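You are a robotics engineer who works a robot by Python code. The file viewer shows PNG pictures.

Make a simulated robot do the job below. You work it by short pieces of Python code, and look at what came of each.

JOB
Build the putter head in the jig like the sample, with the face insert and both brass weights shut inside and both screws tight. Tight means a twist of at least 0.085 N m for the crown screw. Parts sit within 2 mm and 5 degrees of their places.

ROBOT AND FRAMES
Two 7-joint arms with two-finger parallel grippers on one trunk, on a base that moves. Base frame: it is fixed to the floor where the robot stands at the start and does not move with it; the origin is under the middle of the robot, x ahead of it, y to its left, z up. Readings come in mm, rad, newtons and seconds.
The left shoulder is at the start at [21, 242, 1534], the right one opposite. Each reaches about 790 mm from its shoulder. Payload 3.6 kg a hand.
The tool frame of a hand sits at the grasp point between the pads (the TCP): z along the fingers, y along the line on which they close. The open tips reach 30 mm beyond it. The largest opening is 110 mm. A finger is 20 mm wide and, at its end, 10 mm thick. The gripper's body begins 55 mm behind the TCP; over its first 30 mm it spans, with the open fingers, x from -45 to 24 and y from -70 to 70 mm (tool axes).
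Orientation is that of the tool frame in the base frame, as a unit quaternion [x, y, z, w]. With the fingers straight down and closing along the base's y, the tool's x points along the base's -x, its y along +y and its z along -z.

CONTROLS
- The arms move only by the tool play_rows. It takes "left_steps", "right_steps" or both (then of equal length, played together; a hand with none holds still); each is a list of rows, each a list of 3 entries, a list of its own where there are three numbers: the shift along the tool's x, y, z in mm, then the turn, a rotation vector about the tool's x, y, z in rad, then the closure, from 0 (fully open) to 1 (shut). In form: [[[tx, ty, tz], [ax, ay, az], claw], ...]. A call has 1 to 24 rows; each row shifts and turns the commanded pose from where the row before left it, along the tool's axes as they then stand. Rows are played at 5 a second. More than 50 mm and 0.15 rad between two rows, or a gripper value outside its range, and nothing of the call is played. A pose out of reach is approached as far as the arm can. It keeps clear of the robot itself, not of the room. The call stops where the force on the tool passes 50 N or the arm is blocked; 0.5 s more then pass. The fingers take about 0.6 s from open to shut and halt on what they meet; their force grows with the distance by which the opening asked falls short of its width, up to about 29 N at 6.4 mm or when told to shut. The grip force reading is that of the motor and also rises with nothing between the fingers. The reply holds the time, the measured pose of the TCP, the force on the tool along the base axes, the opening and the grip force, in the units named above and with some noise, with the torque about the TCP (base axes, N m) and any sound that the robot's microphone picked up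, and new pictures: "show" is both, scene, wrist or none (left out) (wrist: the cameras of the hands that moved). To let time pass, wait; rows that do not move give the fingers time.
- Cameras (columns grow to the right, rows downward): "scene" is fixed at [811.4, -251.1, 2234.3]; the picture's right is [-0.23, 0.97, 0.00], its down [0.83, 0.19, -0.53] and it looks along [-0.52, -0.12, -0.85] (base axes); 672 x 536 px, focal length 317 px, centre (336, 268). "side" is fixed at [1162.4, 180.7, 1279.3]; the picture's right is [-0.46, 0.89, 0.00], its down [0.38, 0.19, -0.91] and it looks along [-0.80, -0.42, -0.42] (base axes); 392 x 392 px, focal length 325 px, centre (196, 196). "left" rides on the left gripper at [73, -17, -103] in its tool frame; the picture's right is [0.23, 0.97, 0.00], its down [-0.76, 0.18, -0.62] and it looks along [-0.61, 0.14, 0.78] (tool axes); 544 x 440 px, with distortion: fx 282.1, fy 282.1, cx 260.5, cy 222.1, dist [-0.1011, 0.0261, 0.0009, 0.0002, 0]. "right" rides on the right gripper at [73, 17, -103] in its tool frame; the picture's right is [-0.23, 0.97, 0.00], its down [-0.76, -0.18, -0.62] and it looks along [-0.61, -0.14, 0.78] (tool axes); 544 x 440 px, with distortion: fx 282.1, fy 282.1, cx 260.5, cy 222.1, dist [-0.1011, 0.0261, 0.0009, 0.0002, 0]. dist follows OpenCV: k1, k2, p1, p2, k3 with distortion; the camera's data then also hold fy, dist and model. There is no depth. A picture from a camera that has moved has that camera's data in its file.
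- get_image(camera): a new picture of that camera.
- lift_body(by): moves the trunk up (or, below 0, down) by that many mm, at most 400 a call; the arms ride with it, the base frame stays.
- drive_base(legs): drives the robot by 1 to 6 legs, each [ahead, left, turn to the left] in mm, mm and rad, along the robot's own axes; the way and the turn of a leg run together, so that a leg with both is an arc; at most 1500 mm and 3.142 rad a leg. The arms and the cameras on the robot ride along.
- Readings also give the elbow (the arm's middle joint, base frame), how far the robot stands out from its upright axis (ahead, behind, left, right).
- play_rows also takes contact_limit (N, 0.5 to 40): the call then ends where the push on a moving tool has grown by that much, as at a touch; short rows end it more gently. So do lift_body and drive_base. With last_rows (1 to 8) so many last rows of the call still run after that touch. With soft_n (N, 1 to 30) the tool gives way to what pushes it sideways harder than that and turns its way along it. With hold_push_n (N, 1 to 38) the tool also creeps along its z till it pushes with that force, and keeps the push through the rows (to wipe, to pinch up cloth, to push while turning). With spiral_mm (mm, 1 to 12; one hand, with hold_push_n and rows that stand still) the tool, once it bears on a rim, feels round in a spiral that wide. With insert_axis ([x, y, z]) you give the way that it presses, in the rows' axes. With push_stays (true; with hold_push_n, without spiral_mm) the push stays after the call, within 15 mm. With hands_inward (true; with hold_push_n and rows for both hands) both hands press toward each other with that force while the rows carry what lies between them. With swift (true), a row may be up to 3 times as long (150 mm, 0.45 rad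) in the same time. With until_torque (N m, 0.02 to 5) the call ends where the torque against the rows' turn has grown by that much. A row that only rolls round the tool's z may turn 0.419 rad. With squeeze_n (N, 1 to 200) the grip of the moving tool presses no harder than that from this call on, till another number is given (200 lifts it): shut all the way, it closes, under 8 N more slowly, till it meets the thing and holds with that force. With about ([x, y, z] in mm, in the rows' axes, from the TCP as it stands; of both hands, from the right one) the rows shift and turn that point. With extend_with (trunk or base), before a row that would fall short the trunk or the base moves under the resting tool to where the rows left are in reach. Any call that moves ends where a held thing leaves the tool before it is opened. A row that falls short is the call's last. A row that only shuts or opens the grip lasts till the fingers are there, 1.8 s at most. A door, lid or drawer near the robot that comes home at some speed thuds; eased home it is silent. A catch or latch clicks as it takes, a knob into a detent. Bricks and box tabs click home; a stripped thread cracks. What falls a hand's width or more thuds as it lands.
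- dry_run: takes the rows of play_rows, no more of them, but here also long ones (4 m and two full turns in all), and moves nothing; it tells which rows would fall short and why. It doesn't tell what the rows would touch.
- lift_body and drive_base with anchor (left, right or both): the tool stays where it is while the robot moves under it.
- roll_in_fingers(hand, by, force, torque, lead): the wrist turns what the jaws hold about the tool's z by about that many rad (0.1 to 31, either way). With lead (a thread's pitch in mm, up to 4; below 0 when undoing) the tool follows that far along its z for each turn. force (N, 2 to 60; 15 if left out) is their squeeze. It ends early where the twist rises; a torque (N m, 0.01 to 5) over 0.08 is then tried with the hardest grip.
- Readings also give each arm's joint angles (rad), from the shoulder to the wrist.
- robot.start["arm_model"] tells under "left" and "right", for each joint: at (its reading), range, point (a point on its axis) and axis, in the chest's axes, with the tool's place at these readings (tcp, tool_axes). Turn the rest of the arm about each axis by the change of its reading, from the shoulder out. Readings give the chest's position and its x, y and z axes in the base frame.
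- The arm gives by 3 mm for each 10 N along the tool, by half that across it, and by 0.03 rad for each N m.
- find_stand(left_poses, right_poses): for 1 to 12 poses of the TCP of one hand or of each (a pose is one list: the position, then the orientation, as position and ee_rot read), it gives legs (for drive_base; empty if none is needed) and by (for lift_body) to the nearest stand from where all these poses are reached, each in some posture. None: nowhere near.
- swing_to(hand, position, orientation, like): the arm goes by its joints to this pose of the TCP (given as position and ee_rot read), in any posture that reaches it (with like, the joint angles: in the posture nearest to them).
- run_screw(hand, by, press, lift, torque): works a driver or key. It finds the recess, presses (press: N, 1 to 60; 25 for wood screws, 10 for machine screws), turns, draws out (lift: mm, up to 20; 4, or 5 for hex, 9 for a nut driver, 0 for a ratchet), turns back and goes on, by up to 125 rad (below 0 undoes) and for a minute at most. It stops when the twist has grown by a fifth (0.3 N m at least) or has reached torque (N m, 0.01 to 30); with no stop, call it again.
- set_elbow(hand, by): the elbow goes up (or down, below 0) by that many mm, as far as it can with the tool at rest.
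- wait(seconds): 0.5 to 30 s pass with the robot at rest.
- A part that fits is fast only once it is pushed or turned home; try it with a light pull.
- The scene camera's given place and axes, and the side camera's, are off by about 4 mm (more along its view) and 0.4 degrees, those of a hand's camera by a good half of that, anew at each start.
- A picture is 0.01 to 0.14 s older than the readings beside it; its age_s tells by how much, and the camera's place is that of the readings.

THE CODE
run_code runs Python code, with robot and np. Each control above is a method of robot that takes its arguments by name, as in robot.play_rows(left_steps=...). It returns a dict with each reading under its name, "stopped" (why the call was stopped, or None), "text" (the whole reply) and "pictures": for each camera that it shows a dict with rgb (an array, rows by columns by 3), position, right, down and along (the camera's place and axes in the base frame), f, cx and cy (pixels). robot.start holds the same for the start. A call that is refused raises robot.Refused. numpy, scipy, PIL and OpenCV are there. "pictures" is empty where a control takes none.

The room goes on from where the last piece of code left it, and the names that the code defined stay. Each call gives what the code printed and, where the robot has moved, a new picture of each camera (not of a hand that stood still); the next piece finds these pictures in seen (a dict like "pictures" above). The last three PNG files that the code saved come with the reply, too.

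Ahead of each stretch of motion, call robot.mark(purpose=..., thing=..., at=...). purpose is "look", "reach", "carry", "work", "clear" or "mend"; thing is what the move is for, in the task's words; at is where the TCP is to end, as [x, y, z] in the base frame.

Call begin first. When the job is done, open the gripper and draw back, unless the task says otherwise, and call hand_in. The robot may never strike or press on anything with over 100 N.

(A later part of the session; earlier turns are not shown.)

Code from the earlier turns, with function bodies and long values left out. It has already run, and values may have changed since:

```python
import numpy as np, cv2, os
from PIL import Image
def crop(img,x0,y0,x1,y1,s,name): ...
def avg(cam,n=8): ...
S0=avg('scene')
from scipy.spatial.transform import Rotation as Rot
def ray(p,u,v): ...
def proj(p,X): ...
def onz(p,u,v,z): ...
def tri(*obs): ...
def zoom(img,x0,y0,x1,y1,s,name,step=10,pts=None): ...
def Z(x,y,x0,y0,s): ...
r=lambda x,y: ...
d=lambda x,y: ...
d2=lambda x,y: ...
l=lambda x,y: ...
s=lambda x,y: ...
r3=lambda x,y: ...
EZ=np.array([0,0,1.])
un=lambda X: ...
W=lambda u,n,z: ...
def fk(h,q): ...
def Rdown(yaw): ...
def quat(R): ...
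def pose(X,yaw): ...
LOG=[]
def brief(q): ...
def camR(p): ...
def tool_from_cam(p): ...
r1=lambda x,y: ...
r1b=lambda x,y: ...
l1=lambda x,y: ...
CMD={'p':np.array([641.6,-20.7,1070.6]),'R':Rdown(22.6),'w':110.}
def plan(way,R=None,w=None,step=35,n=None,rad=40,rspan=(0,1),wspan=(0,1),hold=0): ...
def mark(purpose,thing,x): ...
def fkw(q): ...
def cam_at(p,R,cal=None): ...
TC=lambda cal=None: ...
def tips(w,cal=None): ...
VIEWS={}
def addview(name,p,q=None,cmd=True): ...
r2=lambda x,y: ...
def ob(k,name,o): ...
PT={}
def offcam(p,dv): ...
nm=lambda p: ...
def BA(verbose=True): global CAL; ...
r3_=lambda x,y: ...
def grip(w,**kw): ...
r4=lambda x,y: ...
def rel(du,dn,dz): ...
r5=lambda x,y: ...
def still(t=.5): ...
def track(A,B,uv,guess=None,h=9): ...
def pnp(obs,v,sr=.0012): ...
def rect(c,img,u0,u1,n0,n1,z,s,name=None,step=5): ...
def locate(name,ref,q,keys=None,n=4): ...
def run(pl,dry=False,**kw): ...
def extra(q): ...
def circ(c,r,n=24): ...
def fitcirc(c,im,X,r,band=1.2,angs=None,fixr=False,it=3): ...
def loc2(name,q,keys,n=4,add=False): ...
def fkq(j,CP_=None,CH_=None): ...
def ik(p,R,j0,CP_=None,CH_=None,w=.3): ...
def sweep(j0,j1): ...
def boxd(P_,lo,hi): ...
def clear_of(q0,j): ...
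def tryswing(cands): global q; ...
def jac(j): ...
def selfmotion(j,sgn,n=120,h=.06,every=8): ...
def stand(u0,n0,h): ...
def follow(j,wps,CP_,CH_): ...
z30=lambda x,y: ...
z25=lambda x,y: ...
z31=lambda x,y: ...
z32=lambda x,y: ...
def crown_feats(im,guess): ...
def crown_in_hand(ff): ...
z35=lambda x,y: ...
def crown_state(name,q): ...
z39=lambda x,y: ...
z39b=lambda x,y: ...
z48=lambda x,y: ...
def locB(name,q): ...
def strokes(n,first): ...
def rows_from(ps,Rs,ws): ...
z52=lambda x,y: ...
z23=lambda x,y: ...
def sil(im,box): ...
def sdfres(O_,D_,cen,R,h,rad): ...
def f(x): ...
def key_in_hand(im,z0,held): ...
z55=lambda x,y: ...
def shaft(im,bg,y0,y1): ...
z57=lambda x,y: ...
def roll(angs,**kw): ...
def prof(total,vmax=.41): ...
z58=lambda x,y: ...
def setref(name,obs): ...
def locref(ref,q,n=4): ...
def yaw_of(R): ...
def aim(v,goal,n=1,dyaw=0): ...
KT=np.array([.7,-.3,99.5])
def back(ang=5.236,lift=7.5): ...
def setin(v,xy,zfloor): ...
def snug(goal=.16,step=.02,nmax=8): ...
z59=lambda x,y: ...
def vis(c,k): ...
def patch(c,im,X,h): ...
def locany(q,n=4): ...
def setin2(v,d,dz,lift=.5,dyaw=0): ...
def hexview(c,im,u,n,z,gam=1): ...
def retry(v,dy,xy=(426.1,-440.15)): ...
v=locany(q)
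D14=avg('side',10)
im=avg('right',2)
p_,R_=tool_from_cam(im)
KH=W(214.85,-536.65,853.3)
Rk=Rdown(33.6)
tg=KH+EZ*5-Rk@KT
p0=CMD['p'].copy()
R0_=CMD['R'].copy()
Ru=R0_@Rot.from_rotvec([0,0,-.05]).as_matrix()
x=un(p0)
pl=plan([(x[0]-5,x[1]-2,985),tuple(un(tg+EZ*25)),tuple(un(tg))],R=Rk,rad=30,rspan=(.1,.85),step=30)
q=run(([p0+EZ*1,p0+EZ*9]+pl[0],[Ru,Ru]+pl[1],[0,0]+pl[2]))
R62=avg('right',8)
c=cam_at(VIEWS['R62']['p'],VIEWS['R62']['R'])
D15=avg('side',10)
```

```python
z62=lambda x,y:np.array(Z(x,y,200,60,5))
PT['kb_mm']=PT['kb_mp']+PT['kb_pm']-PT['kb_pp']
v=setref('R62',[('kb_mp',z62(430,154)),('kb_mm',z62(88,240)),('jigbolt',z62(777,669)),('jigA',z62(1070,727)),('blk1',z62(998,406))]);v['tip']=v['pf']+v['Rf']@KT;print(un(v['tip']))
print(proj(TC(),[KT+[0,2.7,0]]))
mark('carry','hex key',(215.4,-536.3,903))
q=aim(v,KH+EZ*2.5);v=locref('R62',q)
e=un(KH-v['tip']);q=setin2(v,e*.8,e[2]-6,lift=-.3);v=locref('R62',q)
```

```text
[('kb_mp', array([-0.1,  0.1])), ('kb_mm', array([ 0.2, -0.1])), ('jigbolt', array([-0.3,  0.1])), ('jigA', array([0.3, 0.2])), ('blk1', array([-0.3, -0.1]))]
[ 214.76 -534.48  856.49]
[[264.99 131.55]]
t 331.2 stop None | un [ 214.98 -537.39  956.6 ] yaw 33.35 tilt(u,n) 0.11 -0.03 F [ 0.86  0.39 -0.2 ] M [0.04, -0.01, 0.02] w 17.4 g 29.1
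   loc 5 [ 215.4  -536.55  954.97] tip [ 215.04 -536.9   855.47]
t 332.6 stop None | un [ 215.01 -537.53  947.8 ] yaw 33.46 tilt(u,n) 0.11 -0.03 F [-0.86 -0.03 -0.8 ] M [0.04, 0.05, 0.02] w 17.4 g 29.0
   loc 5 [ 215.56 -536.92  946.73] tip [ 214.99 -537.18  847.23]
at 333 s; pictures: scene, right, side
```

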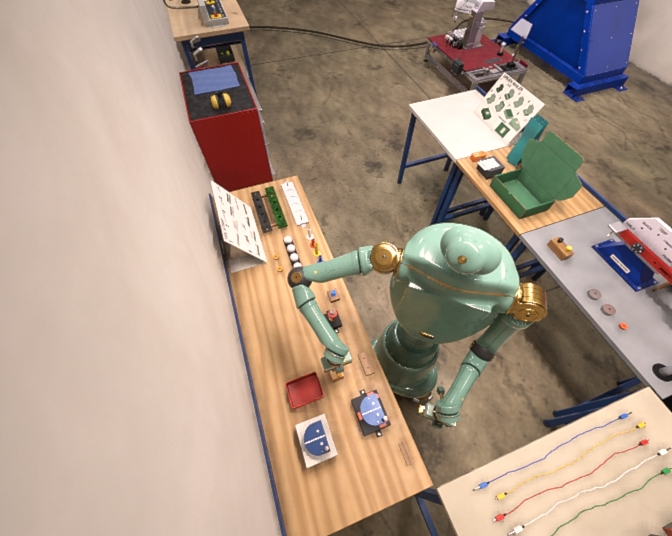

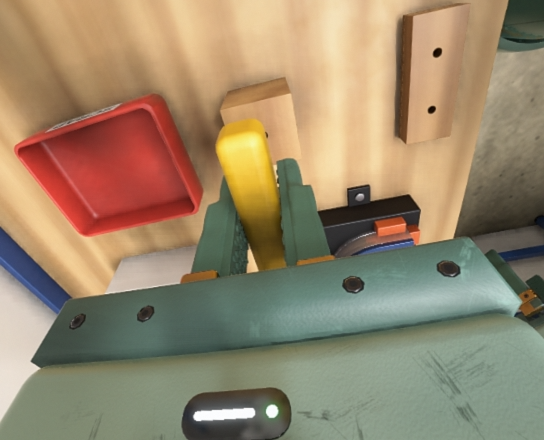

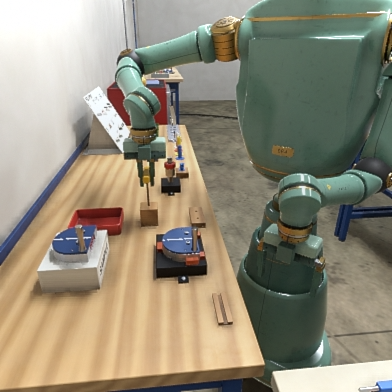

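```python
q=run(plan([rel(-.2,.3,903.6-946.8)],n=8),contact_limit=8)
if q['right_position'][2]<908:
    mark('clear','hex key',(235,-520,1060))
    q=grip(40)
    x=un(CMD['p'])
    q=run(plan([(x[0],x[1],975),(235,-520,1060)],w=110,wspan=(.3,.9)))
R63=avg('right',10);addview('R63',R63,q,False);c=cam_at(VIEWS['R63']['p'],VIEWS['R63']['R'])
uv=proj(c,W(404,-450,855))[0].astype(int)
zoom(R63['rgb'],uv[0]-60,uv[1]-50,uv[0]+60,uv[1]+50,9,'a.png',pts=proj(c,[W(382.1,-440.15,861),W(426.15,-440.05,861),PT['dowA'],PT['dowB']]))
D16=avg('side',10);zoom(D16['rgb'],30,170,240,300,6,'b.png',20)
S3=avg('scene',8)
Image.fromarray(np.hstack([cv2.resize(x['rgb'][170:510,205:440],None,fx=3,fy=3,interpolation=cv2.INTER_CUBIC) for x in (S0,S3)])).save('c.png')
print([(x['t'],ln) for x in LOG for ln in x['text'].split('\n') if any(w_ in ln.lower() for w_ in('sound','heard','crack','thud','click'))])
```

```text
t 334.9 stop None | un [ 215.8  -535.42  905.3 ] yaw 33.35 tilt(u,n) -0.07 -0.22 F [-1.47 -0.59  0.3 ] M [-0.09, 0.1, -0.02] w 17.4 g 29.0
t 335.4 stop None | un [ 215.42 -536.    906.1 ] yaw 33.46 tilt(u,n) 0.14 0.08 F [-0.31  0.08  0.2 ] M [-0.02, -0.02, -0.02] w 40.4 g 0.0
    right_mean force: [-0.15, -0.32, -0.3]
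t 337.2 stop None | un [ 234.78 -520.26 1062.4 ] yaw 33.46 tilt(u,n) 0.14 0.08 F [0.3 1.  0.3] M [0.02, -0.01, -0.02] w 109.4 g 0.1
[]
at 337 s; pictures: scene, right, side, a.png, b.png, c.png
```

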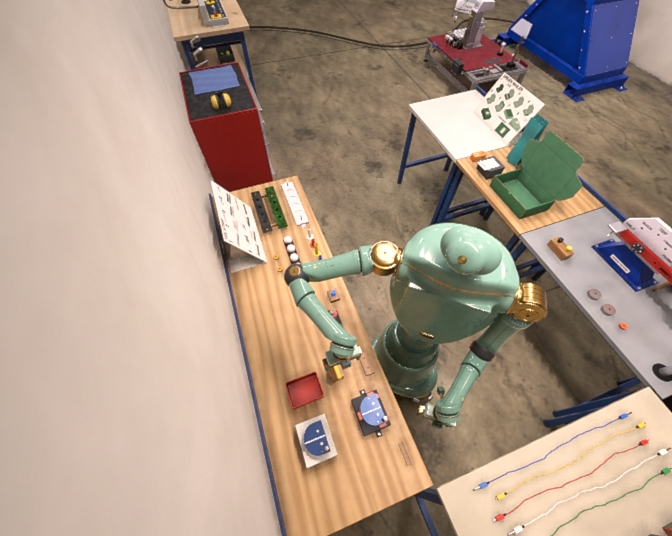

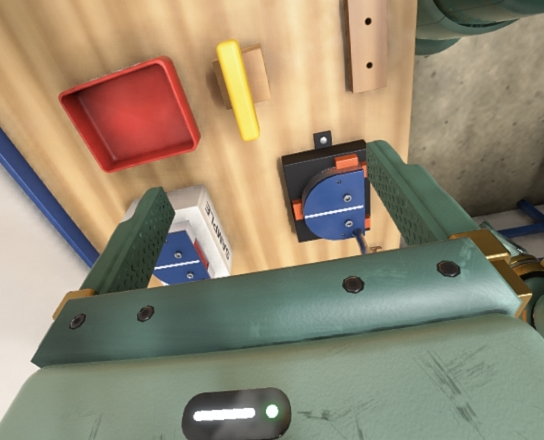

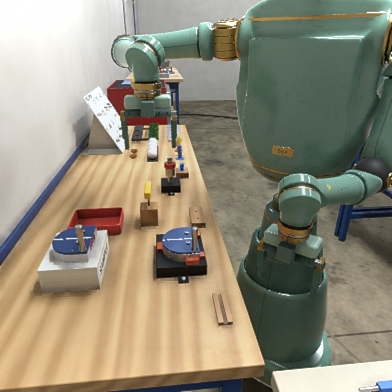

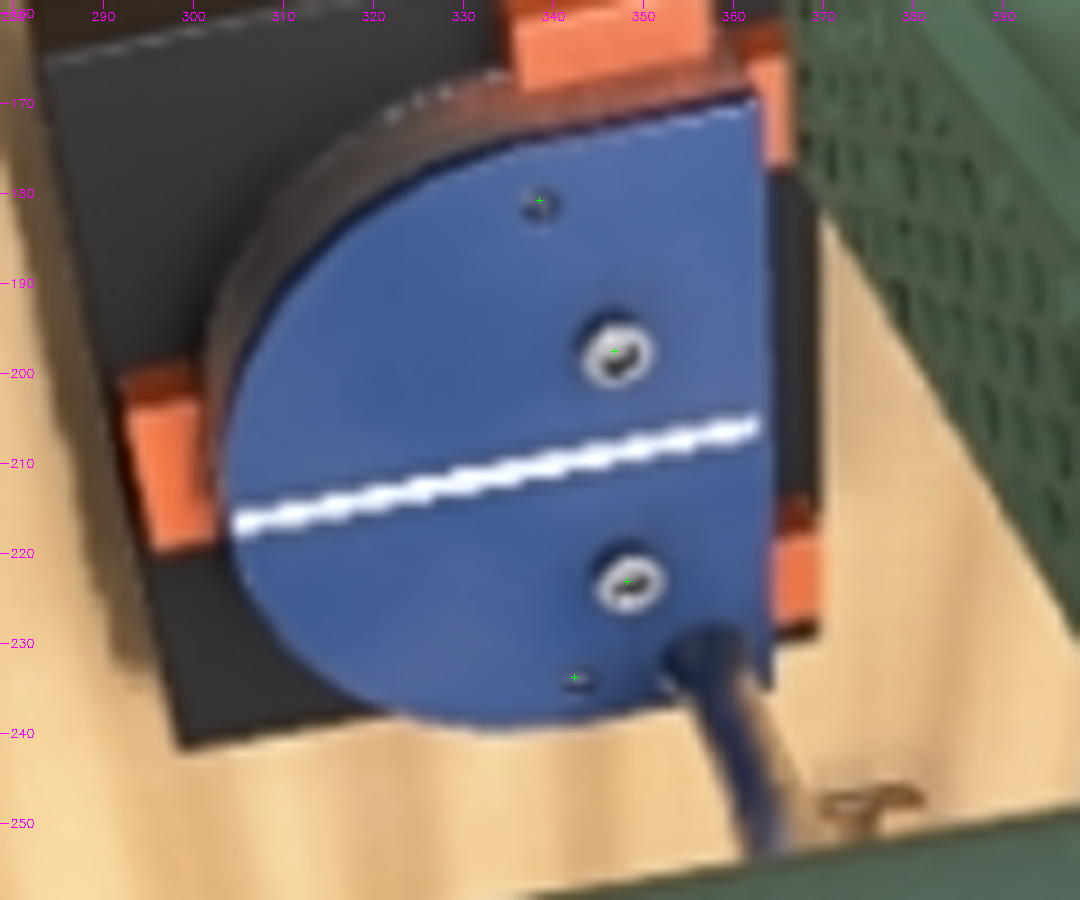

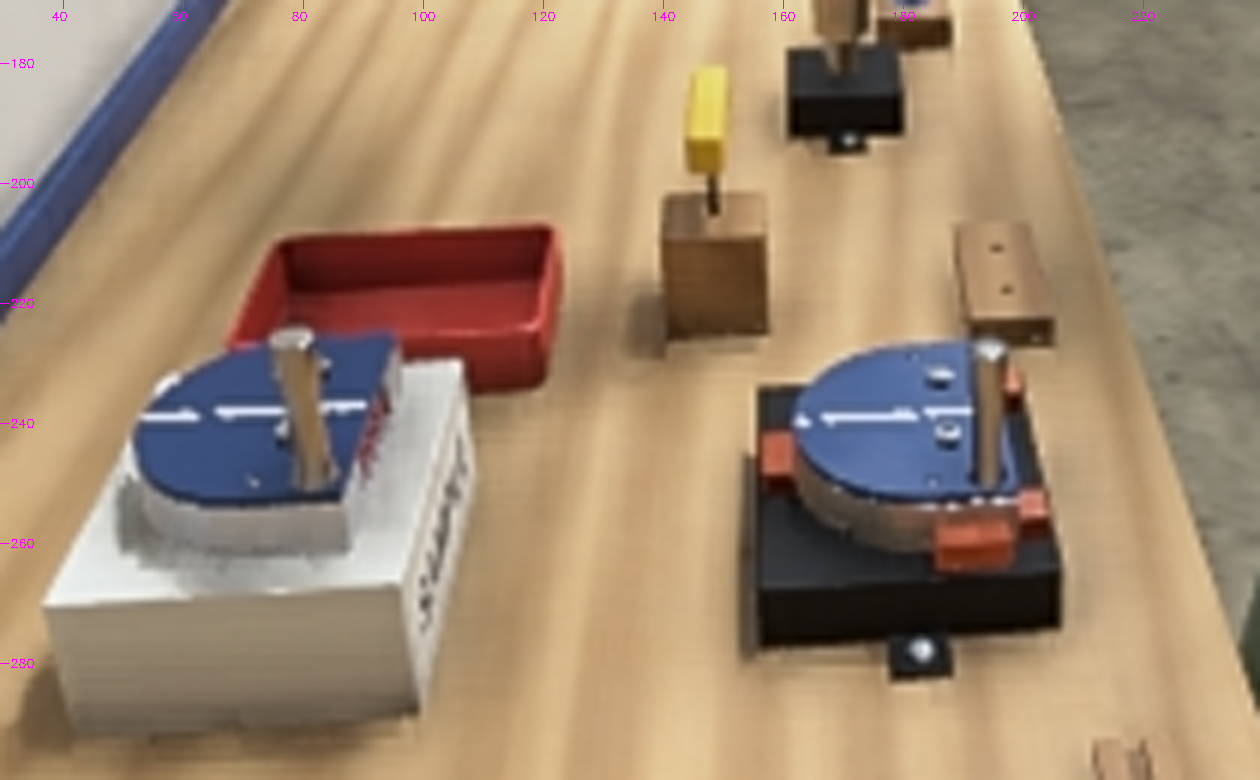

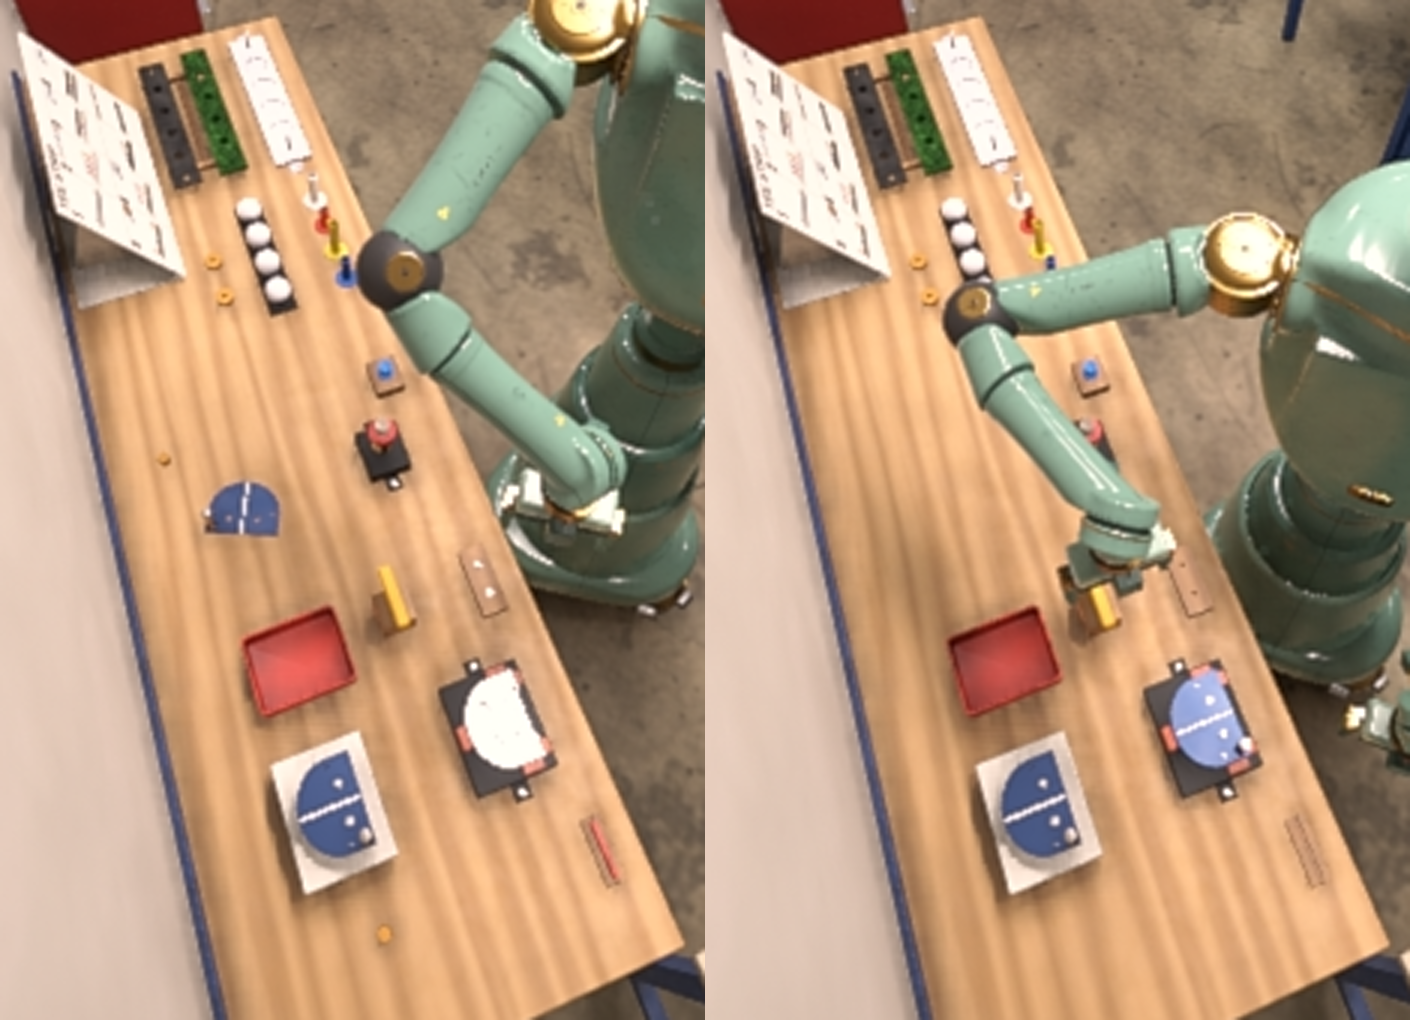

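Request:
hand_in()

```text
Handed in.
```

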